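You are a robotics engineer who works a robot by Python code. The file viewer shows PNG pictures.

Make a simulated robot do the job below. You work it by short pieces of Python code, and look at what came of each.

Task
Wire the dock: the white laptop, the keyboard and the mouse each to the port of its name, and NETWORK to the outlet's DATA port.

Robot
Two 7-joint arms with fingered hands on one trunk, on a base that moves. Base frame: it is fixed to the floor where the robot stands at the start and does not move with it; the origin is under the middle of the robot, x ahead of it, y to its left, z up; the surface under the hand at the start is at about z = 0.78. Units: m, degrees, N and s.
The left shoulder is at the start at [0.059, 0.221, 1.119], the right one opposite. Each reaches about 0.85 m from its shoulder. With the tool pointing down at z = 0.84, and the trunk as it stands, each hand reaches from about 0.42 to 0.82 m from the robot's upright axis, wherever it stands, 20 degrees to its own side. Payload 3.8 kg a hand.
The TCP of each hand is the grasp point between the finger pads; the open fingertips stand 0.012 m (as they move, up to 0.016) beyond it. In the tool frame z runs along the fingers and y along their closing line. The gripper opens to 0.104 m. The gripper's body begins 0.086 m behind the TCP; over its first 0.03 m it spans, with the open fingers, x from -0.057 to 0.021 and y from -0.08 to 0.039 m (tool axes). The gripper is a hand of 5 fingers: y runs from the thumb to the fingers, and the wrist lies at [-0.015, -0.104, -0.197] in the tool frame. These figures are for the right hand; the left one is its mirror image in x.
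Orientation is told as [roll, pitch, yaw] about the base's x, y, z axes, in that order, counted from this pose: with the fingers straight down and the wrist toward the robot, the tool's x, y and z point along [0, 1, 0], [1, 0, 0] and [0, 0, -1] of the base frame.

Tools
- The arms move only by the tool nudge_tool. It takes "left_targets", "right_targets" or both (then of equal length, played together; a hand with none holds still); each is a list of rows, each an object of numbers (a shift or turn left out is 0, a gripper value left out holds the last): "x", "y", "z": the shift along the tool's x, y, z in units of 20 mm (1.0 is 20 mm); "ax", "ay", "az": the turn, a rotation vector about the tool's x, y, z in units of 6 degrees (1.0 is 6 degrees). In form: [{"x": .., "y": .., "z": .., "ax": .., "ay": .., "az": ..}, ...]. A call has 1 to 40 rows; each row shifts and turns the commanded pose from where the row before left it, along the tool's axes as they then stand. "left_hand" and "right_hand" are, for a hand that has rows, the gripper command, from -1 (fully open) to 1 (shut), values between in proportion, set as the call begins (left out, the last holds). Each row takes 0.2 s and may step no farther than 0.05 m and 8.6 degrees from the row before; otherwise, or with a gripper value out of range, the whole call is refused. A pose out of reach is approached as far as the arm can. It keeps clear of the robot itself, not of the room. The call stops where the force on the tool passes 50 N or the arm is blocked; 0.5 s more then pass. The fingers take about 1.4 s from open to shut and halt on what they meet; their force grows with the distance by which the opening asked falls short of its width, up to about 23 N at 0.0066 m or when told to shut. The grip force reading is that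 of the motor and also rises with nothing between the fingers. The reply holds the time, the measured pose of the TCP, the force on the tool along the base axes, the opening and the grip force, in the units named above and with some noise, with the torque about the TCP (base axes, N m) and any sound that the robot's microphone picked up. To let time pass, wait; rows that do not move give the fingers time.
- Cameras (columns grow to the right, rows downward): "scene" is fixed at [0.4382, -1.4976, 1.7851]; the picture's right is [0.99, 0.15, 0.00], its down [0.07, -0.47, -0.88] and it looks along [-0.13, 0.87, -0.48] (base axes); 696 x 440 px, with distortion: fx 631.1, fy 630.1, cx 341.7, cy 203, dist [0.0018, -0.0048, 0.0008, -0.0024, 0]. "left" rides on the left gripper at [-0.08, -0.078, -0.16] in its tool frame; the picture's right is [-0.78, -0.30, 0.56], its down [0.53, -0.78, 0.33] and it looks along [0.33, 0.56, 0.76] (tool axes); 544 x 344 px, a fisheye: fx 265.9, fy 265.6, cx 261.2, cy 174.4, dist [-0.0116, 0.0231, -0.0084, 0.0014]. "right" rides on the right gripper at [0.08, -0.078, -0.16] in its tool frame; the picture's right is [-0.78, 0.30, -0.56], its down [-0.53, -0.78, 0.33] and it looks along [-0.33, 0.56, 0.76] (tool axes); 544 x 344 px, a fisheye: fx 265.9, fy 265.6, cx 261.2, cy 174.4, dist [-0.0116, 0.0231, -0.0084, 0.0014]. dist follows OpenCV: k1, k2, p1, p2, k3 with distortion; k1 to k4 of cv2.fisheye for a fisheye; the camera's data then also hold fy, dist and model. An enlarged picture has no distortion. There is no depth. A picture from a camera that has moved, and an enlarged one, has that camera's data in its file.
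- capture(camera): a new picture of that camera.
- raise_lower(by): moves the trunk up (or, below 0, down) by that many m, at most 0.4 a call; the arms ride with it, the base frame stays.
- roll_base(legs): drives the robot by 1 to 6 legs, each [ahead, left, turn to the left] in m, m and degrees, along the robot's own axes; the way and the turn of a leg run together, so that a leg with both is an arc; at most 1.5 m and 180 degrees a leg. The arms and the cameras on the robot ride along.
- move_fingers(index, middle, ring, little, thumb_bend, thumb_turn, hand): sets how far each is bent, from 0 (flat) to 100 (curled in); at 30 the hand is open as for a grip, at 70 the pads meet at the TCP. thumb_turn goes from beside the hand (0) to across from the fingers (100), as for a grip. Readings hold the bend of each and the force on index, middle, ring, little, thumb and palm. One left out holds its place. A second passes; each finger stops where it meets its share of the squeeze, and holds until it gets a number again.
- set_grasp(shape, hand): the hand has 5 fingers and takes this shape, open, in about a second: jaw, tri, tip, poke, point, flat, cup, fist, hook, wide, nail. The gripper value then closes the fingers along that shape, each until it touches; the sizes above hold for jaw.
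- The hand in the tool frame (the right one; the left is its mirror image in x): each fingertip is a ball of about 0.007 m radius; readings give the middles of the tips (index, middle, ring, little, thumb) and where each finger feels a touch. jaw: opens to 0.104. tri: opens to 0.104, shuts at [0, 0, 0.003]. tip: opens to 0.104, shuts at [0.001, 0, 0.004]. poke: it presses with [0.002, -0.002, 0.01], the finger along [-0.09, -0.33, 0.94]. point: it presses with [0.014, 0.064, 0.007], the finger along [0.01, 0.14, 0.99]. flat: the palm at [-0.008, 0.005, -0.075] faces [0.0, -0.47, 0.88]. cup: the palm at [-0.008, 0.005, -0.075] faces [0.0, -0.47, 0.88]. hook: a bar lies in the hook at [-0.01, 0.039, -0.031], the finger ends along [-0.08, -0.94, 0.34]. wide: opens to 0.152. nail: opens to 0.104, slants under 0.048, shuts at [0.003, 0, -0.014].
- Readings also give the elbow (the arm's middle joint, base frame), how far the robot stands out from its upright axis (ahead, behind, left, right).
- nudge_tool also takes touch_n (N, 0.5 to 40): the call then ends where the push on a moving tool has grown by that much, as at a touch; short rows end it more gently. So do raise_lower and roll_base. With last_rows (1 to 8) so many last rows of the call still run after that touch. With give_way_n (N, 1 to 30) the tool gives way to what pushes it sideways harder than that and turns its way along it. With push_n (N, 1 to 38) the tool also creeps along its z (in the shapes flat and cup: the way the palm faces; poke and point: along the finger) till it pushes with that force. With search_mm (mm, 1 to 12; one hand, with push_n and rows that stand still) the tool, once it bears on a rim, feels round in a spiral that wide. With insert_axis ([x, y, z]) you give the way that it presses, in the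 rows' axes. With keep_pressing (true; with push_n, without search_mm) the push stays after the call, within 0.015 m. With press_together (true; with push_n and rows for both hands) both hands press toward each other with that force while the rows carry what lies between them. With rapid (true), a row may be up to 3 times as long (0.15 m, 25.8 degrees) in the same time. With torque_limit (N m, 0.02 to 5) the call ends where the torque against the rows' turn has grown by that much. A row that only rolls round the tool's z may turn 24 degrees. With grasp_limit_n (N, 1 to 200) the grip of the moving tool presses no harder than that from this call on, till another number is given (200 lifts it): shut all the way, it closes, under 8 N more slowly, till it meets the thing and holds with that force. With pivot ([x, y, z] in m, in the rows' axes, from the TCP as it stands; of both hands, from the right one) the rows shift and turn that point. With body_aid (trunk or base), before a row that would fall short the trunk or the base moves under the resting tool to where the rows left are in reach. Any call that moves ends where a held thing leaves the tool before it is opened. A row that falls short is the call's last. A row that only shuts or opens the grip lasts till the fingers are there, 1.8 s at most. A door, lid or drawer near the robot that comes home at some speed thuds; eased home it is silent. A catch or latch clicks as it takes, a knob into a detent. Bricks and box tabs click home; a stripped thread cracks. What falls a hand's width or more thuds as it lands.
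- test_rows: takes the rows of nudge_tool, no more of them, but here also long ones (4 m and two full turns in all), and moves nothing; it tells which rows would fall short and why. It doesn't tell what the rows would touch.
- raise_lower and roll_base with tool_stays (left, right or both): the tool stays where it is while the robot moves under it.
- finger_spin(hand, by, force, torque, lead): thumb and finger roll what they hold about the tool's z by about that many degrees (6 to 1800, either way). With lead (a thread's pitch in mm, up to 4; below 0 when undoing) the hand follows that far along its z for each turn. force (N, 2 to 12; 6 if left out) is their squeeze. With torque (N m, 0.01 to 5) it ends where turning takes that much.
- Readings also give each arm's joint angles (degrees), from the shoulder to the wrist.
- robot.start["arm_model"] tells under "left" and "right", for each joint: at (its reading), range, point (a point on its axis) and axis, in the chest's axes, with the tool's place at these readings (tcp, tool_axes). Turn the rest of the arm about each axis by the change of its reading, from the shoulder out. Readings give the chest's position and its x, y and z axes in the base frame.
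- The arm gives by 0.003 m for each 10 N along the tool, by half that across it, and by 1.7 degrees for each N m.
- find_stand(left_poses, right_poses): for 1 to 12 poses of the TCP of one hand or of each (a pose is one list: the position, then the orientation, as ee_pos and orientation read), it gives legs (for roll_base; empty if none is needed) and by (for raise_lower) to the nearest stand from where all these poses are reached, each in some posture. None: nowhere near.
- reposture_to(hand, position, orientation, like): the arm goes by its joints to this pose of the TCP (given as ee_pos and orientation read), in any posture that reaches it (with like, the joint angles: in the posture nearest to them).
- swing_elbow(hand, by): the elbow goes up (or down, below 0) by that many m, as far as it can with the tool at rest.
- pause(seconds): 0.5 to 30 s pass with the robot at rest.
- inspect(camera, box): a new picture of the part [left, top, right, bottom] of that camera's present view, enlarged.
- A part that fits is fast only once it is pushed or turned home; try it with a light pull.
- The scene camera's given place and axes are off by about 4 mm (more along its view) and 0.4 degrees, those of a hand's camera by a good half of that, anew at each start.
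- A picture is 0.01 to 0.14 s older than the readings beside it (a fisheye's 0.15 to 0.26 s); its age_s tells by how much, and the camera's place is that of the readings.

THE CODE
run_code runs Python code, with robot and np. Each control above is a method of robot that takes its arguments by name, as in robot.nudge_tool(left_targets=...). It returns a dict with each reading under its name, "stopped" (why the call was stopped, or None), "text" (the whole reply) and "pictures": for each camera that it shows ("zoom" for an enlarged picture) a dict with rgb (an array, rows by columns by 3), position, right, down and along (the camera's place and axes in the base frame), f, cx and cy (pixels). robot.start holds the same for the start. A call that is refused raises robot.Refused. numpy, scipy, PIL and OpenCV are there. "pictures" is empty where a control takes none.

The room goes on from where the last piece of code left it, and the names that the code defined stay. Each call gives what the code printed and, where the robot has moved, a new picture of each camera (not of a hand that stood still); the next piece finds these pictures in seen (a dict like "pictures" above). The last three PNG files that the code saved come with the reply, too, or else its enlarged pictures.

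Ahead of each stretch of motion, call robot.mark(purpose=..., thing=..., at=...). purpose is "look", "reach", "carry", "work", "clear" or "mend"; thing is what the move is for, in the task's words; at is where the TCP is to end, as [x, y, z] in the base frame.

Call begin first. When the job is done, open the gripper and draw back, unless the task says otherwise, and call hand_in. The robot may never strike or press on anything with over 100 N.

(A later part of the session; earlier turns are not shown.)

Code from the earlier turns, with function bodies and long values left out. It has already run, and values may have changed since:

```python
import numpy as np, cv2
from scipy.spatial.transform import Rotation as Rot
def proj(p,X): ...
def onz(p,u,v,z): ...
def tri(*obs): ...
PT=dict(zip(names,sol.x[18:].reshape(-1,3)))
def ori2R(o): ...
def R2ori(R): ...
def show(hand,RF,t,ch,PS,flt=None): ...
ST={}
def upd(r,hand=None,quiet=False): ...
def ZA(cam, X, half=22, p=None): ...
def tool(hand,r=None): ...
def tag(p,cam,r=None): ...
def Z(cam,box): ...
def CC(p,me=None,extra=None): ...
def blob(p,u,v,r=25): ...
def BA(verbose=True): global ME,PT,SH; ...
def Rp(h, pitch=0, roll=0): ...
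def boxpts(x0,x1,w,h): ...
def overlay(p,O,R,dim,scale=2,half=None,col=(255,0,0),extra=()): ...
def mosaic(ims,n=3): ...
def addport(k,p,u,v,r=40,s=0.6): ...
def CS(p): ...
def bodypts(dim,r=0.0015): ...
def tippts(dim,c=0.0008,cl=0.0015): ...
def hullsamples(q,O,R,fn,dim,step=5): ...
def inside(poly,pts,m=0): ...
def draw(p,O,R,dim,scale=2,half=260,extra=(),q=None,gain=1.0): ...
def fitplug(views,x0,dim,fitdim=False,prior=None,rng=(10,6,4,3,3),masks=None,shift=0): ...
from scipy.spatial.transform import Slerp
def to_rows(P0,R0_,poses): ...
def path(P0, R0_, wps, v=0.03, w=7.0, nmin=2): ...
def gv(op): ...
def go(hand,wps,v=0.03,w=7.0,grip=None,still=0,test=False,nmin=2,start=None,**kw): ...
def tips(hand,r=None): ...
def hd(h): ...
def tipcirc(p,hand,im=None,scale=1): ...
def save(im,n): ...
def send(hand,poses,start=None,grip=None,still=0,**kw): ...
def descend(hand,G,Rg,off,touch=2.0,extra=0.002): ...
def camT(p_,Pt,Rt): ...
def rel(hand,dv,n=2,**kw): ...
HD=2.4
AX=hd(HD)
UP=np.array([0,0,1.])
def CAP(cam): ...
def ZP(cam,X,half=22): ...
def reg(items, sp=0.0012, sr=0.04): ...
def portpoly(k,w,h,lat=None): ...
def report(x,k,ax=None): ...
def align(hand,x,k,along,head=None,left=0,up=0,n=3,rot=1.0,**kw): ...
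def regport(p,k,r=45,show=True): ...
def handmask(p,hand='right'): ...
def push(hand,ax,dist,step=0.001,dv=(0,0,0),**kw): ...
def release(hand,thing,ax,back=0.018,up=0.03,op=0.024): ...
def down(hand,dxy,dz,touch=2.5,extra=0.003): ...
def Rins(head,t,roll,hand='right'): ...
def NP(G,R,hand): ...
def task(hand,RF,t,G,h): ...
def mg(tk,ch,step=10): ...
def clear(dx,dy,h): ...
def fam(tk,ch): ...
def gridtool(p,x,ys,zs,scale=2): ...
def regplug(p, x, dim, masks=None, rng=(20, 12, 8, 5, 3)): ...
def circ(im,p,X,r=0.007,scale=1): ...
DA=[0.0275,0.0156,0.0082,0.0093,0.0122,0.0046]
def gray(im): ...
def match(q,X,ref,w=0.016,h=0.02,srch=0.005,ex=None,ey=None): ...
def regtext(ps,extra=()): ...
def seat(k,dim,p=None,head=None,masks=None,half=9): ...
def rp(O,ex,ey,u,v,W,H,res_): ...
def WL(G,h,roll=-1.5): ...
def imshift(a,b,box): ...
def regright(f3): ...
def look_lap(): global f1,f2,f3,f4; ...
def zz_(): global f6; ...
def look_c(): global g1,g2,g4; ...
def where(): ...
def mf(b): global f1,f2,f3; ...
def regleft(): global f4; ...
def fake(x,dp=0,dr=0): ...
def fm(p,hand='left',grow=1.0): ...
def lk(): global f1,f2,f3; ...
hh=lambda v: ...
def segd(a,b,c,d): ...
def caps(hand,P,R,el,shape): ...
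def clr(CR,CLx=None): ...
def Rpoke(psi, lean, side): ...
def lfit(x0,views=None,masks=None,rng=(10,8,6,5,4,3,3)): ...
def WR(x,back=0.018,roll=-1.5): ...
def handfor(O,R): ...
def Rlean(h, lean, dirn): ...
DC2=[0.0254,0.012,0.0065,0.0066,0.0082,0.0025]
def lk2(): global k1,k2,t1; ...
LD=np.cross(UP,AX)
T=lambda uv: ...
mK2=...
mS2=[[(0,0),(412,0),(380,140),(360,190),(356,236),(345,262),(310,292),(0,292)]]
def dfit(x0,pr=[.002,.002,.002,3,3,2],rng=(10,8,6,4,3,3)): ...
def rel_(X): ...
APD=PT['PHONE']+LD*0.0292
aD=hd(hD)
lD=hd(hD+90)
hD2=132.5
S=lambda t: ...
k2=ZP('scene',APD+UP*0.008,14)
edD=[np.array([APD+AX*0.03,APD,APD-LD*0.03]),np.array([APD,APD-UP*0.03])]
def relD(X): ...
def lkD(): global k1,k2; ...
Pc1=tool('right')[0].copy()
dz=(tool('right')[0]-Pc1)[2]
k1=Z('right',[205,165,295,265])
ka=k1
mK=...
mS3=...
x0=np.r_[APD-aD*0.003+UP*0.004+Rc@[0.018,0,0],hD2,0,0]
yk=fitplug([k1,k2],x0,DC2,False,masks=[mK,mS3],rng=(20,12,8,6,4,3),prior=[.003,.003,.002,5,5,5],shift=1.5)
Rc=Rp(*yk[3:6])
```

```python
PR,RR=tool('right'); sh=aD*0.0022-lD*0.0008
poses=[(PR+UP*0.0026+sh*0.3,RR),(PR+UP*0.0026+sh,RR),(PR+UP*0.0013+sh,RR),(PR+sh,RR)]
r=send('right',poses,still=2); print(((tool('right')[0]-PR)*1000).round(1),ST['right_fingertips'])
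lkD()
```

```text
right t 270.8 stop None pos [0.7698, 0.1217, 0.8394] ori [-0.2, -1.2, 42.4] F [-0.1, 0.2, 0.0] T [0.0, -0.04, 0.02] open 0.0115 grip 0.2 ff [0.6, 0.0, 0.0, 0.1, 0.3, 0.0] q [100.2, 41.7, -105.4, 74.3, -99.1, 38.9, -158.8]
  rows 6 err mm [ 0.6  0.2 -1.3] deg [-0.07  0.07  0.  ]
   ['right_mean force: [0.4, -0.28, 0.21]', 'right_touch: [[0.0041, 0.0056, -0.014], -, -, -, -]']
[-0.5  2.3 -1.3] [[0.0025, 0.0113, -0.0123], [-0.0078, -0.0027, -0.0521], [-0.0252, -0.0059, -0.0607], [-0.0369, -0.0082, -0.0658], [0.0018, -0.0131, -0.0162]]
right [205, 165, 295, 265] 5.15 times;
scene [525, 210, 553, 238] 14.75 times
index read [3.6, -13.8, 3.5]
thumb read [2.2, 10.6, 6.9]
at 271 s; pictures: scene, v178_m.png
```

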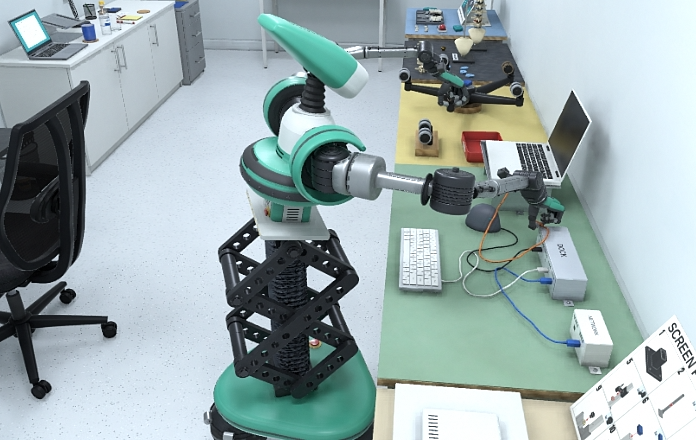

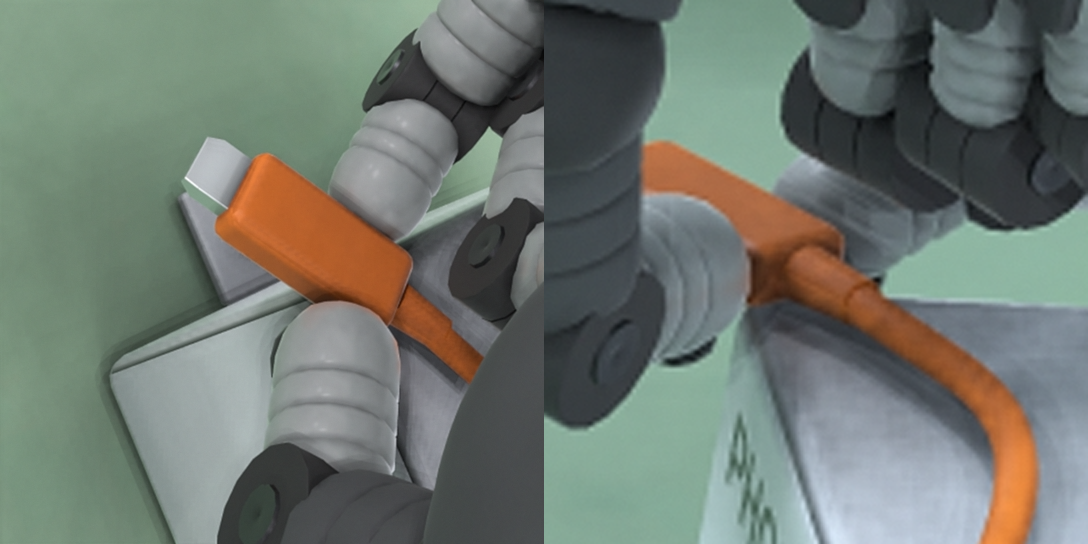

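```python
lkD()
print(mK,mS3,mK2,mS2)
for n in ['x','y','inO','inR']:
    print(n, globals().get(n))
a=Z('scene',[440,150,640,330]); save(a['rgb'],'a.png')
save(CAP('right')['rgb'],'b.png')
```

```text
right [205, 165, 295, 265] 5.15 times;
scene [525, 210, 553, 238] 14.75 times
index read [3.6, -13.8, 3.5]
thumb read [2.2, 10.6, 6.9]
[[(268, 360), (290, 320), (335, 304), (378, 318), (400, 360), (400, 544), (260, 544)], [(326, 195), (352, 98), (460, 112), (436, 208), (398, 248), (352, 242)], [(385, 285), (480, 350), (480, 388), (385, 332)]] [[(296, 188), (335, 190), (360, 215), (358, 250), (338, 280), (296, 285)], [(362, 165), (460, 165), (440, 240), (404, 240), (400, 214), (364, 196)], [(376, 224), (440, 245), (440, 280), (376, 252)]] [[(255, 345), (280, 305), (325, 292), (365, 305), (388, 350), (388, 544), (250, 544)], [(316, 210), (345, 110), (455, 120), (430, 220), (390, 266), (345, 256)], [(0, 0), (328, 0), (230, 288), (140, 544), (0, 544)]] [[(0, 0), (412, 0), (380, 140), (360, 190), (356, 236), (345, 262), (310, 292), (0, 292)]]
x (np.float64(28.353365601285773), array([ 93.076 ,  11.4893, -88.2109,  30.3534, -50.0693,  37.6206,
       123.3549]), array([ 0.4863, -0.0582,  1.0898]))
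y [  0.7628  -0.0061   0.8155  -1.5006  -3.0755 -18.8157   0.0254   0.012
   0.0065   0.0066   0.0082   0.0025]
inO [ 0.0213 -0.0007 -0.0064]
inR [[ 0.9973  0.0008  0.0735]
 [ 0.0245 -0.9461 -0.3228]
 [ 0.0693  0.3238 -0.9436]]
scene [440, 150, 640, 330] 2.44 times;
at 271 s; pictures: v179_m.png, v180_a.png, v181_b.png
```

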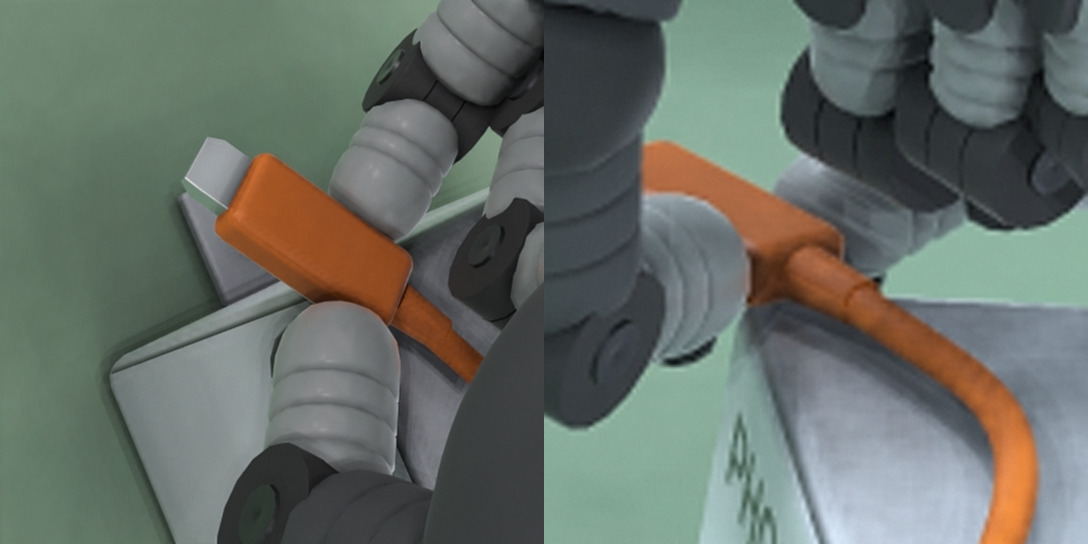

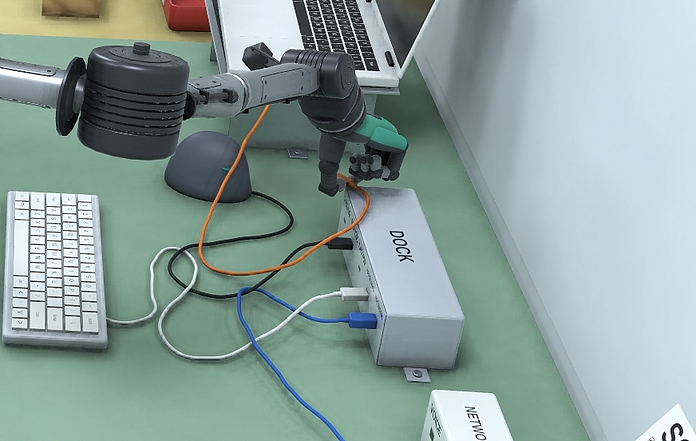

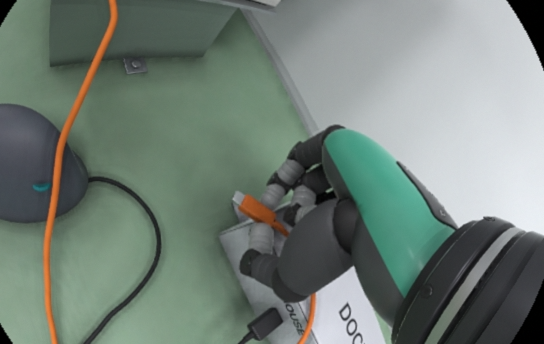

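```python
x0=np.r_[APD+aD*0.021+UP*0.005+lD*(-0.004),128,0,0]
y=fitplug([k1,k2],x0,DC2,False,masks=[mK,mS3],rng=(24,16,10,8,6,4,3,3),prior=[.004,.004,.004,8,8,8],shift=0.5)
R=Rp(*y[3:6])
print(relD(y[:3]))
for nm,X in zip(('index','thumb'),tips('right')[1]): print(nm,((X-y[:3])@R*1000).round(1))
save(mosaic([draw(k1,y[:3],R,DC2,2,272,gain=1.3),draw(k2,y[:3],R,DC2,3,182,gain=1.3)]),'n.png')
```

```text
fit [0.7541 0.1408 0.8485] [123.7 -10.8  -2. ] [25.4 12.   6.5  6.6  8.2  2.5] med px 0.37 n 89 shift [[-0.1, 0.1], [0.1, -0.1]]
[-19.2, -6.1, 0.1]
index [-20.7 -12.9  -0.9]
thumb [-25.6  11.1   2.4]
at 271 s; pictures: v182_n.png
```

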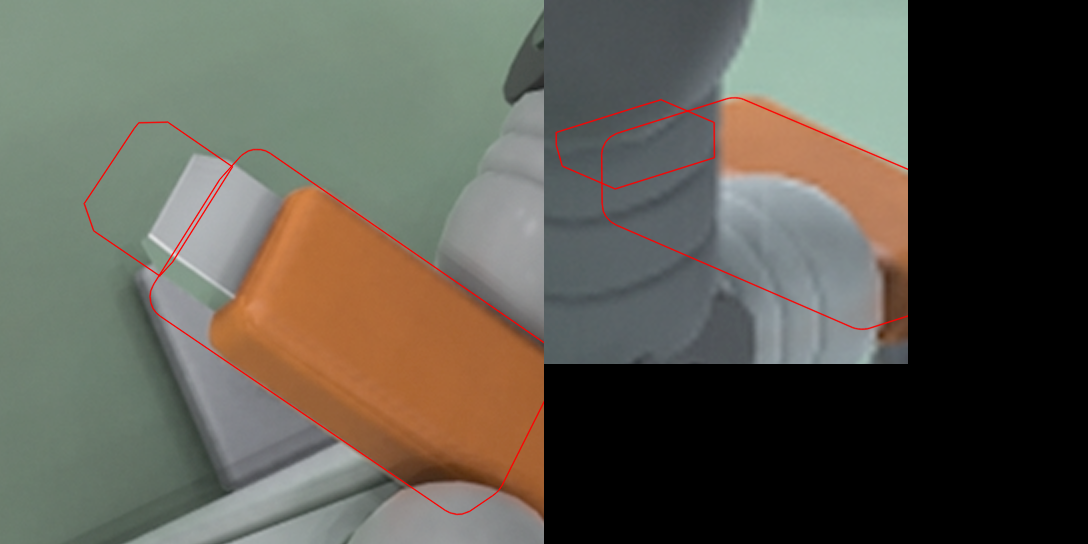

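```python
x0=np.r_[y[:3]-R[:,0]*0.0052+UP*0.001,124,-6,0]
y=fitplug([k1,k2],x0,DC2,False,masks=[mK,mS3],rng=(16,10,8,6,4,3,3),prior=[.004,.004,.004,8,8,8],shift=0.5)
R=Rp(*y[3:6])
print(relD(y[:3]), relD(y[:3]-R[:,0]*0.0254))
for nm,X in zip(('index','thumb'),tips('right')[1]): print(nm,((X-y[:3])@R*1000).round(1))
a=draw(k1,y[:3],R,DC2,1,0,gain=1.3); a=tipcirc(k1,'right',a)
b=draw(k2,y[:3],R,DC2,2,0,gain=1.3); b=tipcirc(k2,'right',b,2)[200:744,500:1044]
save(mosaic([a,b]),'n.png')
```

```text
fit [0.7555 0.1372 0.851 ] [125.6  -6.1   4.2] [25.4 12.   6.5  6.6  8.2  2.5] med px 0.26 n 119 shift [[0.0, -0.0], [-0.1, 0.1]]
[-15.8, -4.3, 2.6] [8.9, 0.9, 5.3]
index [-17.1 -13.3   0.1]
thumb [-21.   11.    1.3]
at 271 s; pictures: v183_n.png
```

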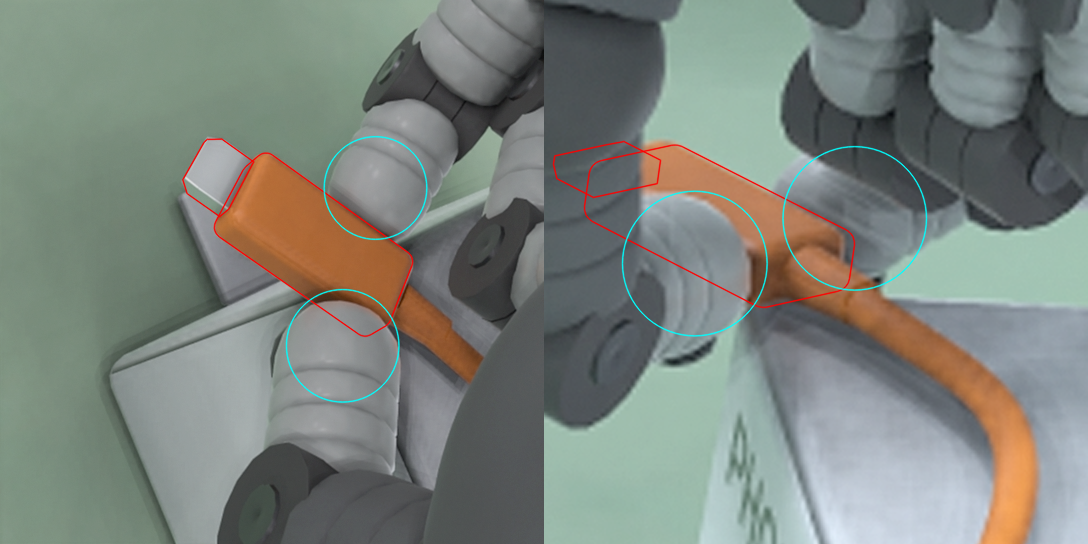

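```python
robot.mark(purpose='mend',thing='laptop cable plug',at=tool('right')[0].tolist())
r=send('right',[],grip=1.0,still=3,grasp_limit_n=13)
lkD()
y=fitplug([k1,k2],y[:6],DC2,False,masks=[mK,mS3],rng=(24,16,10,8,6,4,3,3),prior=[.004,.004,.004,8,8,8],shift=0.5)
R=Rp(*y[3:6])
print(relD(y[:3]), relD(y[:3]-R[:,0]*0.0254))
for nm,X in zip(('index','thumb'),tips('right')[1]): print(nm,((X-y[:3])@R*1000).round(1))
a=draw(k1,y[:3],R,DC2,1,0,gain=1.3); a=tipcirc(k1,'right',a)
b=draw(k2,y[:3],R,DC2,2,0,gain=1.3); b=tipcirc(k2,'right',b,2)[200:744,500:1044]
save(mosaic([a,b]),'n.png')
```

```text
right t 272.2 stop None pos [0.7683, 0.1219, 0.8395] ori [-0.2, -1.2, 42.4] F [0.6, 1.0, 0.3] T [0.0, 0.0, -0.04] open 0.0078 grip 13.1 ff [11.4, 0.0, 0.1, 0.1, 10.0, 0.0] q [100.2, 41.7, -105.4, 74.3, -99.1, 38.9, -158.7]
   ['right_mean force: [-0.19, 0.61, 0.18]', 'right_touch: [[0.0037, 0.0058, -0.0137], -, -, -, [0.0019, -0.0068, -0.0154]]']
right [205, 165, 295, 265] 5.15 times;
scene [525, 210, 553, 238] 14.75 times
index read [1.7, -11.8, 5.4]
thumb read [-0.6, 9.6, 7.5]
fit [0.7547 0.1379 0.8501] [127.2 -10.8  -0.7] [25.4 12.   6.5  6.6  8.2  2.5] med px 0.33 n 118 shift [[-0.0, 0.0], [0.1, -0.0]]
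[-16.8, -4.3, 1.7] [7.7, 0.1, 6.4]
index [-17.3 -10.6   0.4]
thumb [-19.2  10.7   2.4]
at 272 s; pictures: scene, right, v184_m.png, v185_n.png
```

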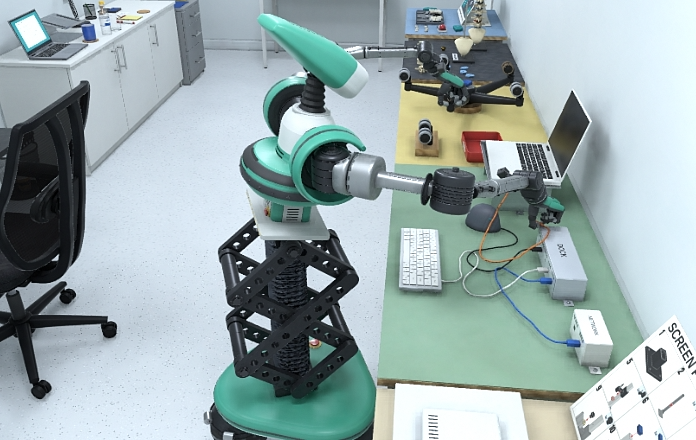

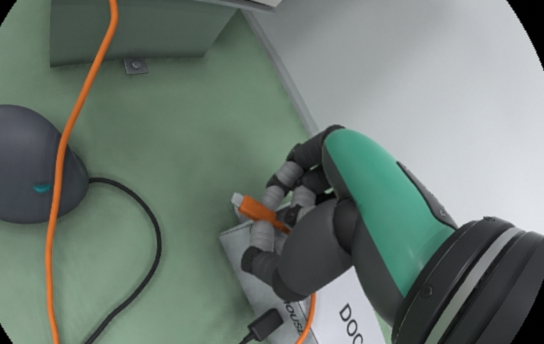

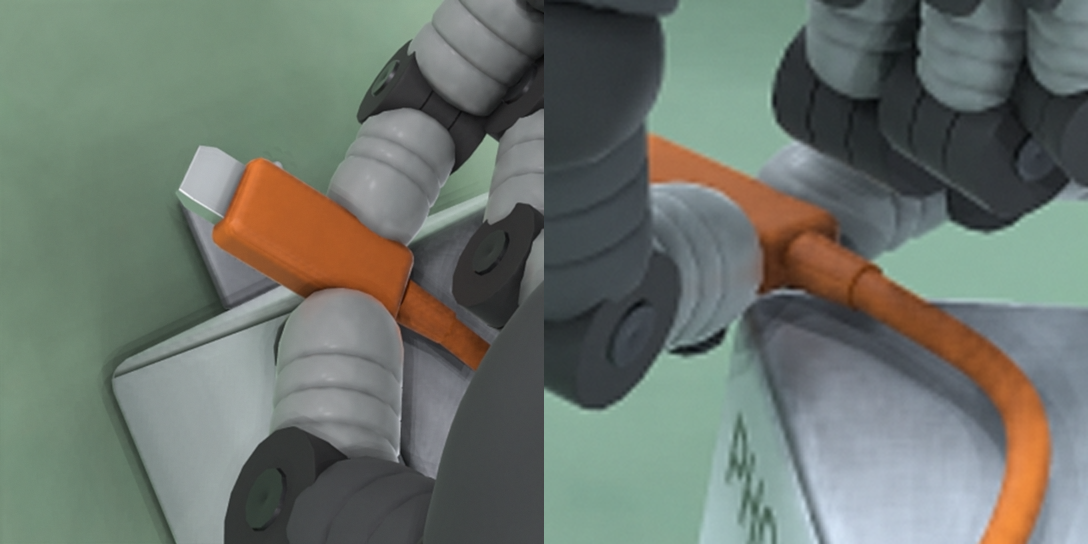

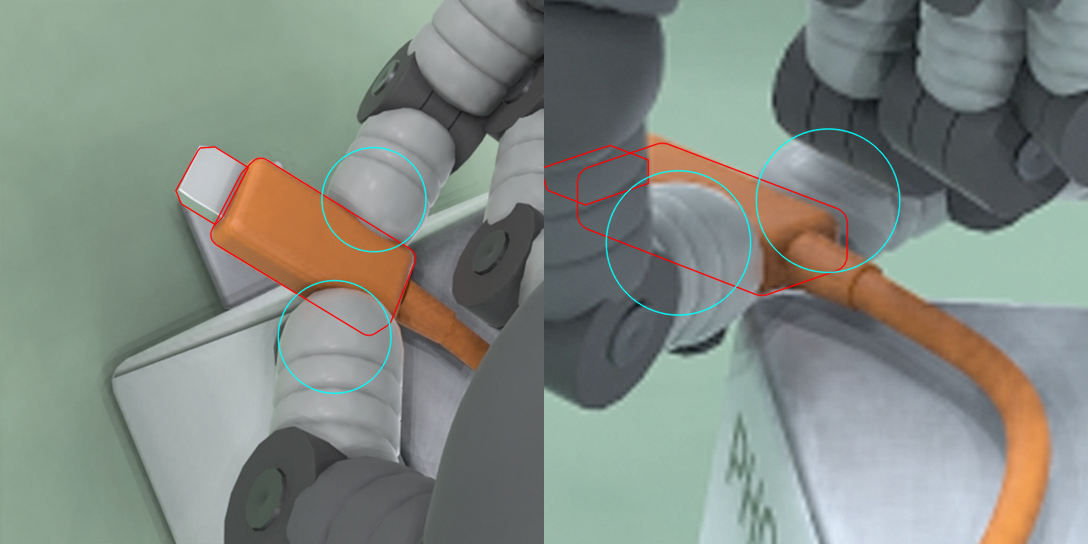

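```python
Pt,Rt=tool('right')
yy=y.copy(); yy[4]=-8
R=Rp(*yy[3:6]); inO=Rt.T@(yy[:3]-Pt); inR=Rt.T@R; print(inO,inR)
Rg=Rp(HD,0,0); Og=PT['LAPTOP']-AX*(0.0066+0.014)+UP*0.018
Ph,Rh=handfor(Og,Rg); print(Ph,R2ori(Rh))
def Rmid(t): return Slerp([0,1],Rot.from_matrix([Rt,Rh]))(t).as_matrix()
wps=[(Pt+UP*0.022+aD*0.002,Rt),(np.array([0.742,0.085,0.878]),Rmid(0.3)),(np.array([0.726,0.02,0.872]),Rmid(0.8)),(Ph+UP*0.018-AX*0.004,Rh),(Ph,Rh)]
poses=go('right',wps,v=0.018,w=7,test=True)
for P_,R_ in poses[::2]: print(P_.round(3),np.round(R2ori(R_),0), (P_+R_@(inO+inR@[0.0066,0,0])).round(3))
```

```text
[ 0.0209  0.001  -0.0106] [[ 0.9866  0.0898  0.1362]
 [ 0.0876 -0.9959  0.0218]
 [ 0.1376 -0.0096 -0.9904]]
[ 0.7298 -0.0086  0.8215] [  7.8294  -1.2506 -82.5738]
23 every row is in reach
right fingertips at the last pose, as now bent (base frame): [[0.733, -0.019, 0.836], [0.714, -0.006, 0.873], [0.697, -0.005, 0.879], [0.685, -0.006, 0.883], [0.73, 0.003, 0.837]]
[0.768 0.123 0.848] [-0. -1. 42.] [0.75  0.144 0.857]
[0.764 0.121 0.867] [ 0. -2. 36.] [0.749 0.144 0.876]
[0.754 0.108 0.874] [ 1. -2. 23.] [0.745 0.134 0.884]
[0.744 0.091 0.878] [ 2. -3. 10.] [0.741 0.117 0.888]
[0.739 0.077 0.878] [ 2. -3. -3.] [0.741 0.103 0.889]
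[0.734 0.063 0.877] [  4.  -4. -16.] [0.743 0.089 0.889]
[0.73  0.05  0.876] [  5.  -4. -30.] [0.744 0.073 0.888]
[0.727 0.036 0.875] [  6.  -3. -43.] [0.746 0.055 0.887]
[0.726 0.022 0.872] [  6.  -3. -56.] [0.748 0.036 0.885]
[0.726 0.004 0.863] [  7.  -2. -69.] [0.751 0.012 0.876]
[ 0.726 -0.009  0.841] [  8.  -1. -82.] [ 0.752 -0.006  0.854]
[ 0.73  -0.009  0.821] [  8.  -1. -83.] [ 0.756 -0.007  0.835]
at 272 s; pictures: scene
```

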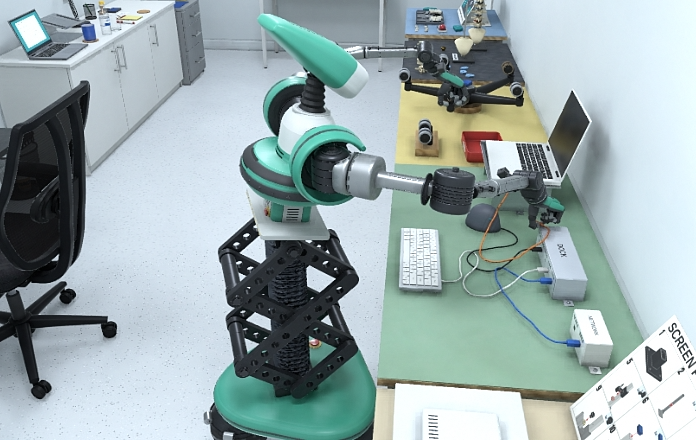

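```python
robot.mark(purpose='carry',thing='laptop cable plug',at=Ph.tolist())
r=go('right',wps,v=0.018,w=7,still=2)
lk2()
Pt,Rt=tool('right'); Rc=Rt@inR; e=Rot.from_matrix(Rc).as_euler('ZYX',degrees=True); x0=np.r_[Pt+Rt@inO,e[0],-e[1],e[2]]; print(x0)
k2=Z('scene',[522,238,550,266])
save(mosaic([k1['rgb'],k2['rgb']]),'m.png')
```

```text
right t 277.3 stop None pos [0.7306, -0.0094, 0.8215] ori [7.7, -1.2, -82.6] F [-0.6, -0.1, -0.7] T [0.04, -0.02, 0.01] open 0.0074 grip 12.3 ff [10.6, 0.0, 0.0, 0.1, 10.4, 0.0] q [96.9, 34.5, -103.7, 72.7, -114.9, 102.6, -32.2]
  rows 25 err mm [ 0.8 -0.8  0. ] deg [ 0.03  0.13 -0.03]
   ["right joints allow a turn about the tool's z of: [70.0, -130.0]", 'right_touch: [[0.0043, 0.0061, -0.0147], -, -, -, [0.0033, -0.0066, -0.016]]']
right [116, 82, 220, 198] 4.04 times;
D 0.96; O 0.96; C 0.96; K 0.97; reg [ 0.29 -0.88 -1.54] [ 0.  0. -0.] [ 0.1 -0.6 -0.1 -0.  -0.1  0.2  0.1  0.5]
right [205, 165, 295, 265] 5.15 times;
scene [527, 246, 555, 274] 14.75 times
[ 0.7498 -0.0076  0.8349  2.3711 -0.1334  0.0391]
scene [522, 238, 550, 266] 14.75 times
at 277 s; pictures: scene, right, v186_m.png
```

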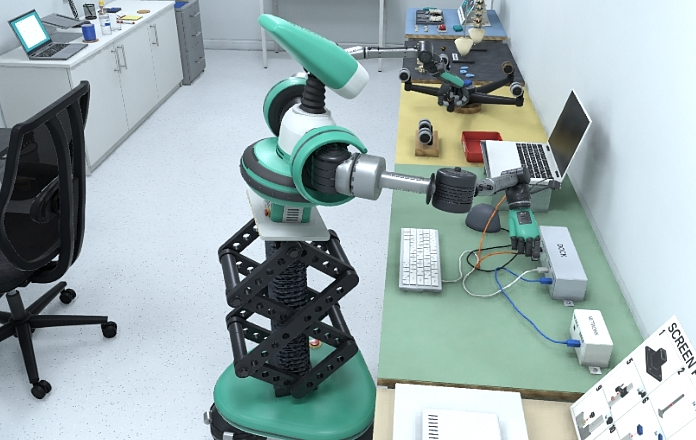

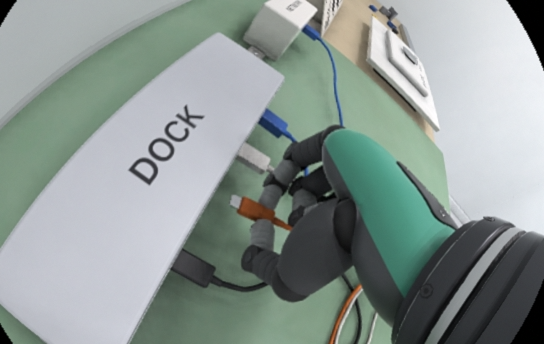

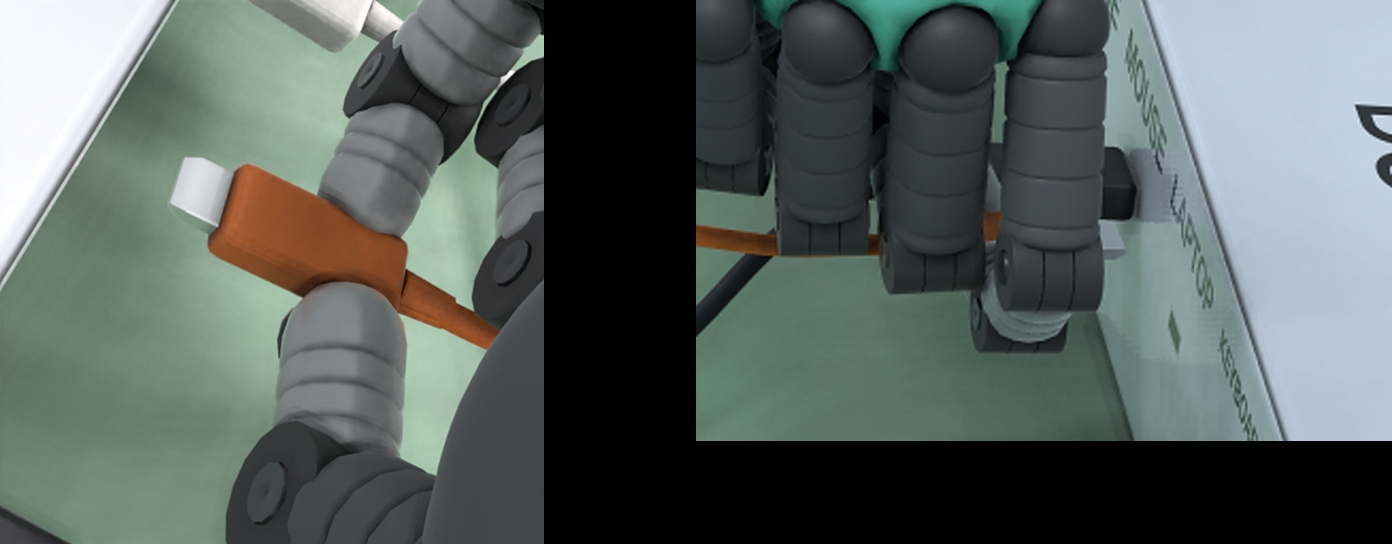

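```python
mS4=[[(0,0),(410,0),(410,440),(0,440)]]
# rotate about the pinch for a first guess
pin=x0[:3]-Rp(*x0[3:6])[:,0]*0.0185
for dp in (-6,-12):
    xg=x0.copy(); xg[4]=dp; xg[3]+=2; xg[:3]=pin+Rp(*xg[3:6])[:,0]*0.0185
    y=fitplug([k1,k2],xg,DC2,False,masks=[mK,mS4],rng=(16,10,8,6,4,3,3),prior=[.002,.002,.002,8,8,8],shift=0.5); report(y,'LAPTOP')
    R=Rp(*y[3:6])
    for nm,X in zip(('index','thumb'),tips('right')[1]): print(nm,((X-y[:3])@R*1000).round(1))
a=draw(k1,y[:3],R,DC2,2,272,gain=1.3)
b=draw(k2,y[:3],R,DC2,4,272,gain=1.3)
save(mosaic([a,b]),'n.png')
```

```text
fit [ 0.7502 -0.0078  0.8312] [ 8.7 -3.  -0.6] [25.4 12.   6.5  6.6  8.2  2.5] med px 0.23 n 88 shift [[-0.0, -0.0], [-0.1, 0.0]]
tip rel port: along -13.0 left -0.3 up 14.0 | heading 6.3 pitch -3.0 roll -0.6
index [-16.8  -8.3   3.8]
thumb [-18.7  12.2   6.3]
fit [ 0.7504 -0.0072  0.8324] [ 9.2 -2.2  1.7] [25.4 12.   6.5  6.6  8.2  2.5] med px 0.23 n 90 shift [[-0.0, -0.0], [-0.0, 0.0]]
tip rel port: along -12.8 left 0.4 up 15.2 | heading 6.8 pitch -2.2 roll 1.7
index [-17.1  -8.6   3.2]
thumb [-18.7  11.9   4.9]
at 277 s; pictures: v187_n.png
```

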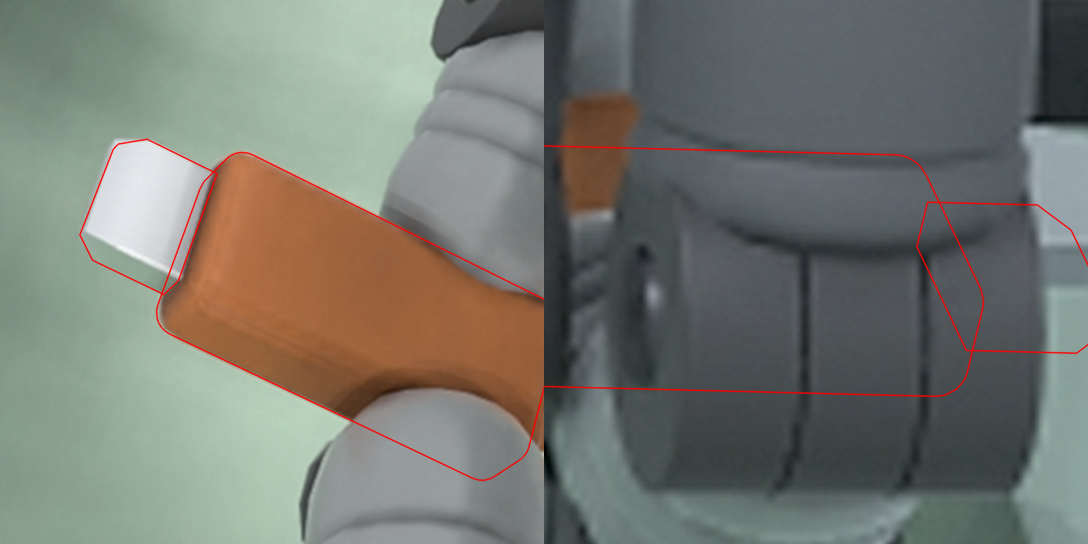

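```python
ray=k1['position']-y[:3]; ray/=np.linalg.norm(ray)
xg=y[:6].copy(); xg[:3]+=ray*0.004; xg[3]=7; xg[4]=-2
mS4=[[(306,0),(410,0),(410,440),(306,440)],[(0,0),(289,0),(289,440),(0,440)],[(280,235),(320,235),(320,440),(280,440)]]
y=fitplug([k1,k2],xg,DC2,False,masks=[mK,mS4],rng=(10,8,6,4,3,3),prior=[.002,.002,.002,8,8,8],shift=0.5); report(y,'LAPTOP')
R=Rp(*y[3:6])
for nm,X in zip(('index','thumb'),tips('right')[1]): print(nm,((X-y[:3])@R*1000).round(1))
a=draw(k1,y[:3],R,DC2,2,272,gain=1.3)
b=draw(k2,y[:3],R,DC2,3,272,gain=1.3)
save(mosaic([a,b]),'n.png')
```

```text
fit [ 0.7509 -0.0055  0.8354] [10.8  1.   6.9] [25.4 12.   6.5  6.6  8.2  2.5] med px 0.26 n 103 shift [[0.1, 0.1], [0.3, 0.1]]
tip rel port: along -12.2 left 2.2 up 18.6 | heading 8.4 pitch 1.0 roll 6.9
index [-18.   -9.6   2.1]
thumb [-18.9  11.1   2. ]
at 277 s; pictures: v188_n.png
```

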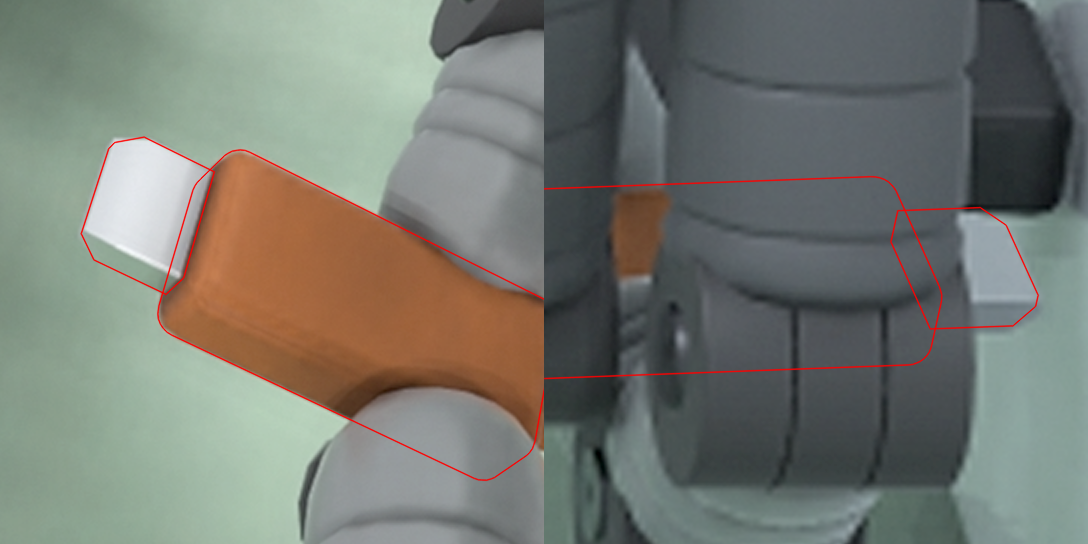

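```python
xa=y[:6].copy(); xa=np.r_[xa,DC2]; xa[3]=9.5; xa[4]=0.5; xa[5]=0.0
robot.mark(purpose='carry',thing='laptop cable plug',at=(tool('right')[0]+AX*0.007-UP*0.014).tolist())
x1=align('right',xa,'LAPTOP',-0.005,up=0.004,n=4,touch_n=3)
lk2()
save(mosaic([k1['rgb'],k2['rgb']]),'m.png'); print(x1)
```

```text
right t 278.7 stop None pos [0.7383, -0.007, 0.807] ori [7.6, -1.1, -89.5] F [0.1, 0.2, -0.1] T [0.03, 0.03, 0.01] open 0.0075 grip 13.2 ff [10.3, 0.0, 0.0, 0.1, 10.2, 0.0] q [94.5, 29.7, -102.9, 63.0, -113.0, 103.3, -30.0]
  rows 6 err mm [ 1.   0.8 -0.2] deg [ 0.12 -0.4   0.2 ]
   ['right_mean force: [0.15, 0.02, -0.05]', 'right_touch: [[0.0047, 0.0063, -0.0145], -, -, -, [0.0043, -0.0056, -0.0156]]']
right [125, 86, 229, 202] 4.12 times;
D 0.97; O 0.97; C 0.97; K 0.97; reg [-0.33  0.9  -0.43] [0.   0.   0.01] [ 0.3  0.2  0.   0.1 -0.1 -0.1 -0.3 -0.2]
right [205, 165, 295, 265] 5.15 times;
scene [527, 246, 555, 274] 14.75 times
[ 0.758  -0.0065  0.8209  2.4    -0.      0.    ]
at 279 s; pictures: scene, right, v189_m.png
```

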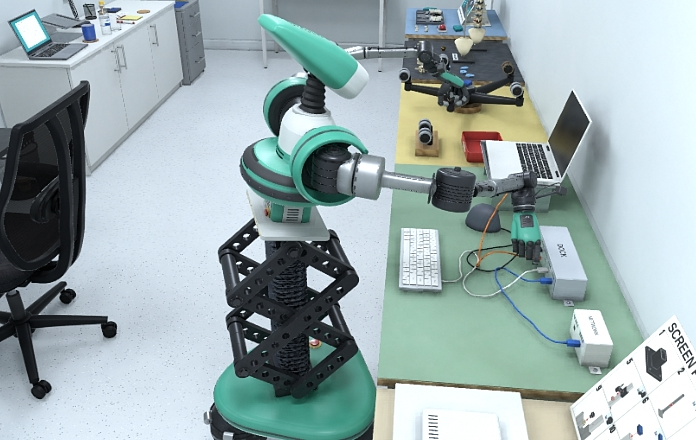

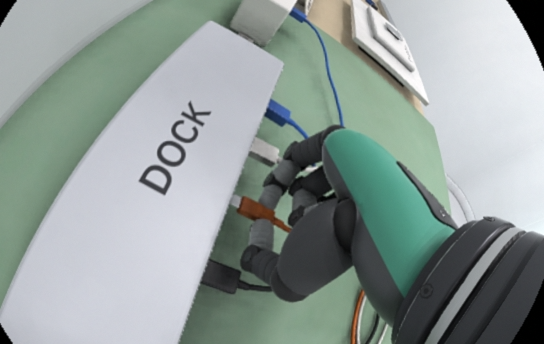

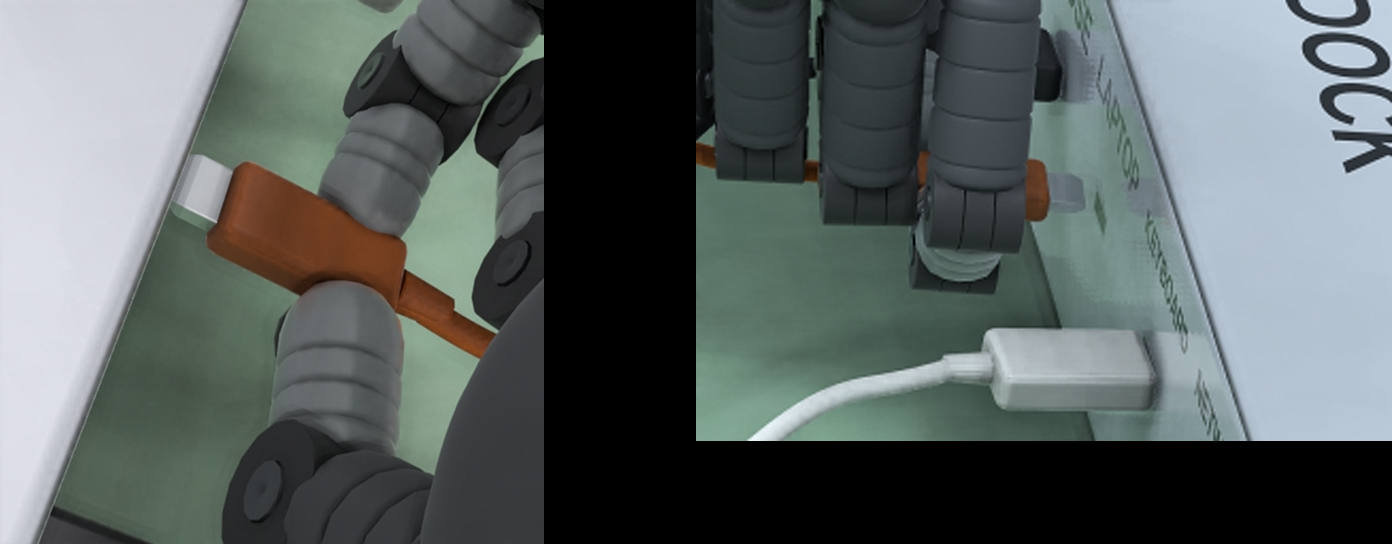

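```python
mS5=[[(232,0),(342,0),(334,160),(329,185),(329,300),(228,300)],[(0,0),(221,0),(221,440),(0,440)],[(215,180),(240,180),(240,300),(215,300)]]
mK5=mK2[:2]+[[(0,0),(248,0),(168,198),(36,544),(0,544)]]
def dfit2(x0,pr=[.002,.002,.002,4,4,5],rng=(10,8,6,4,3,3),mS=None,mK_=None,box=(320,140,430,250)):
    y=fitplug([k1,k2],x0[:6],DC2,False,masks=[mK_ or mK5,mS or mS5],rng=rng,prior=pr,shift=0.5); report(y,'LAPTOP')
    l,t,r_,b=box
    im=k2['rgb'][t:b,l:r_].astype(float); im=np.clip((im-im.min())/(im.max()-im.min())*255,0,255).astype(np.uint8); im=cv2.resize(im,None,fx=6,fy=6,interpolation=cv2.INTER_CUBIC); im0=im.copy()
    T=lambda uv:((uv-[l,t]+0.5)*6).astype(np.int32)
    cv2.polylines(im,[T(proj(CS(k2),portpoly('LAPTOP',0.00955,0.00355)))],True,(255,255,0),1)
    for fn in (tippts,bodypts):
        _,hp=hullsamples(CS(k2),y[:3],Rp(*y[3:6]),fn,DC2); cv2.polylines(im,[T(hp)],True,(255,0,0),1)
    save(mosaic([draw(k1,y[:3],Rp(*y[3:6]),DC2,2,330,gain=1.3),im,im0]),'n.png'); return y
xg=np.r_[x1,]; xg[5]=4
y=dfit2(xg)
R=Rp(*y[3:6])
for nm,X in zip(('index','thumb'),tips('right')[1]): print(nm,((X-y[:3])@R*1000).round(1))
```

```text
fit [ 0.7583 -0.006   0.8207] [ 1.7 -1.5  7.4] [25.4 12.   6.5  6.6  8.2  2.5] med px 0.26 n 113 shift [[0.2, 0.1], [6.0, 0.1]]
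tip rel port: along -4.7 left 0.4 up 3.6 | heading -0.7 pitch -1.5 roll 7.4
index [-17.  -10.    1.6]
thumb [-18.3  11.    1.1]
at 279 s; pictures: v190_n.png
```

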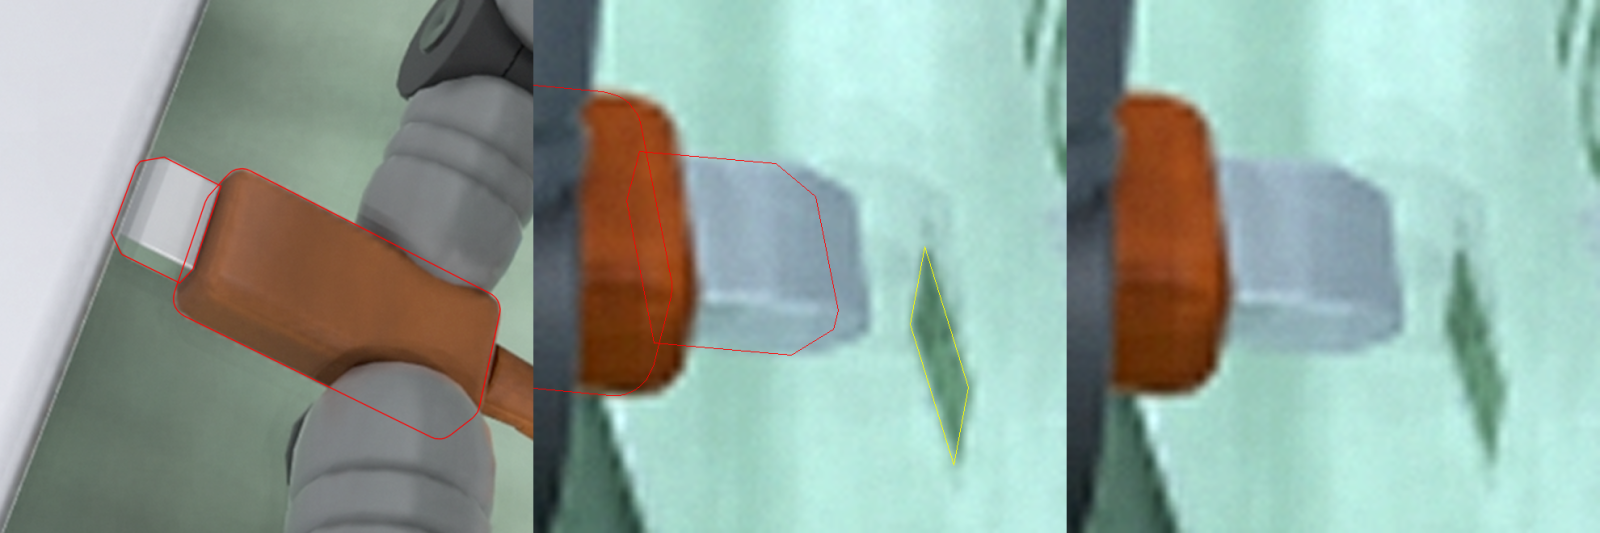

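```python
pl=CAP('left'); 
uv=proj(CC(pl),np.array([PT['LAPTOP'],PT['MOUSE']])); print(uv)
z1=Z('right',[195,215,315,315])
save(mosaic([pl['rgb'],z1['rgb']]),'m.png')
import glob,os
print(os.getcwd(), sorted(glob.glob('*.png'))[-10:])
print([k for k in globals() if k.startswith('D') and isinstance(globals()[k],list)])
```

```text
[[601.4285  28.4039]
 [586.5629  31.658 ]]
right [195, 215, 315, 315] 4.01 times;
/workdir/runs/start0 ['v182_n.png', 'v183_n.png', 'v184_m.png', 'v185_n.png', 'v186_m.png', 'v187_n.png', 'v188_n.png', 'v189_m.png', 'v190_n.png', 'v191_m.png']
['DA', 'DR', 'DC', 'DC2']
at 279 s; pictures: v191_m.png
```

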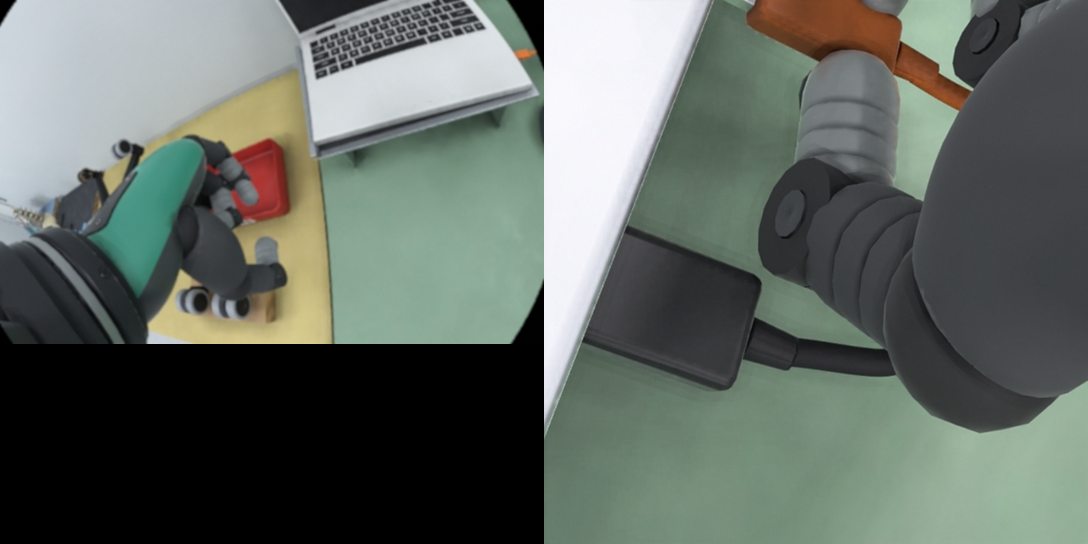

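```python
ks=Z('scene',[525,210,553,238])
def rayof(q,uv):
    d=q['along']+q['right']*(uv[0]-q['cx'])/q['f']+q['down']*(uv[1]-q['cy'])/q['f']; return np.array(q['position']),d/np.linalg.norm(d)
Pt,Rt=tool('right')
o1,d1=rayof({k:(np.array(v) if k!='rgb' else v) for k,v in k1.items() if k in('along','right','down','cx','cy','f','position')},(265,493))
o1t=Rt.T@(o1-Pt); d1t=Rt.T@d1
P0=np.array([0.7683,0.1219,0.8395]); R0=ori2R([-0.2,-1.2,42.4])
q=CS(ks); o2,d2=rayof(q,(250+44.5,100+164)); o2t=R0.T@(o2-P0); d2t=R0.T@d2
for axv in ([1,0,0],[0.98,-0.2,0],[0.97,-0.2,0.15],[0.97,-0.2,-0.15]):
    axv=np.array(axv,float); axv/=np.linalg.norm(axv)
    s=np.linalg.solve(np.c_[d1t,-d2t,-axv],o2t-o1t); F=o1t+d1t*s[0]; C=F-axv*s[2]/2
    Cw=Pt+Rt@C; Ry=Rp(*y[3:6]); Rl=Rp(HD)
    print('w',round(s[2]*1000,1),'front',(F*1000).round(1),'centre',(C*1000).round(1),'rel plug (along,left,up)',((Cw-y[:3])@Rl*1000).round(1), 'radius', round(47/k1['f']*s[0]*1000,1))
print(DA)
for uv in [(81,226),(214,278),(188,388),(45,335)]:
    X=onz(CS(z1),uv,PT['MOUSE'][2]+0.004); print(((X-PT['LAPTOP'])@Rp(HD)*1000).round(1))
```

```text
scene [525, 210, 553, 238] 14.75 times
w 17.2 front [  8.1 -32.7 -20.9] centre [ -0.5 -32.7 -20.9] rel plug (along,left,up) [-22.2  32.9   6.3] radius 5.5
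w 13.4 front [  6.7 -31.8 -18.3] centre [  0.2 -30.5 -18.3] rel plug (along,left,up) [-21.2  30.7   3.8] radius 5.6
w 12.1 front [  5.6 -31.1 -16.1] centre [ -0.2 -29.9 -17. ] rel plug (along,left,up) [-21.5  30.1   2.6] radius 5.7
w 15.4 front [  8.1 -32.7 -20.9] centre [  0.7 -31.1 -19.8] rel plug (along,left,up) [-20.9  31.4   5.4] radius 5.5
[0.0275, 0.0156, 0.0082, 0.0093, 0.0122, 0.0046]
Traceback (most recent call last):
  File "code219", line 16, in <module>
    X=onz(CS(z1),uv,PT['MOUSE'][2]+0.004); print(((X-PT['LAPTOP'])@Rp(HD)*1000).round(1))
TypeError: onz() missing 1 required positional argument: 'z'
at 279 s; pictures: 683_zoom.png
```

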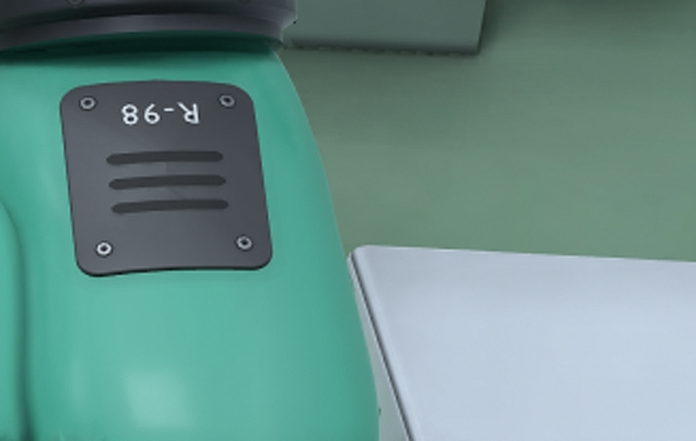

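```python
def neigh():
    out=[];ims=[]
    for k in ('MOUSE','KEYB'):
        p=ZP('right',PT[k]-0.016*AX,30)
        q=CS(p)
        edge=proj(q,np.array([PT[k]+UP*0.032+LD*0.05-AX*0.001,PT[k]+UP*0.032-LD*0.05-AX*0.001,PT[k]+UP*0.032-LD*0.05+AX*0.05,PT[k]+UP*0.032+LD*0.05+AX*0.05]))
        ms=[edge]
        if k=='KEYB': ms.append(proj(q,PT[k]+np.array([-0.026*AX+0.03*LD,-0.026*AX+0.002*LD,-0.06*AX+0.002*LD,-0.06*AX+0.03*LD])))
        x=fitplug([p],np.r_[PT[k],HD,0,0],DA[:3]+[0.0016,0.004,0.002],False,rng=(12,8,6,4,3),prior=[.003,.003,.00005,1,.3,.3],masks=[ms])
        d=(x[:3]-PT[k])@Rp(HD)*1000; print(k,d.round(2)); out.append(d); ims.append(draw(p,x[:3],Rp(*x[3:6]),DA,1,0,gain=1.5))
    return np.array(out),ims
o,ims=neigh(); save(mosaic(ims),'m.png')
```

```text
right [188, 250, 248, 310] 7.18 times;
fit [0.7677 0.0432 0.8169] [ 3.5 -0.1  0.1] [27.5 15.6  8.2  1.6  4.   2. ] med px 0.29 n 98 shift [[0.0, -0.0]]
MOUSE [ 0.14 -0.87  0.  ]
right [232, 125, 292, 185] 7.63 times;
fit [ 0.7714 -0.0573  0.8169] [5. 0. 2.] [27.5 15.6  8.2  1.6  4.   2. ] med px 0.25 n 87 shift [[-0.0, 0.0]]
KEYB [-0.34 -1.24 -0.01]
at 279 s; pictures: v192_m.png
```

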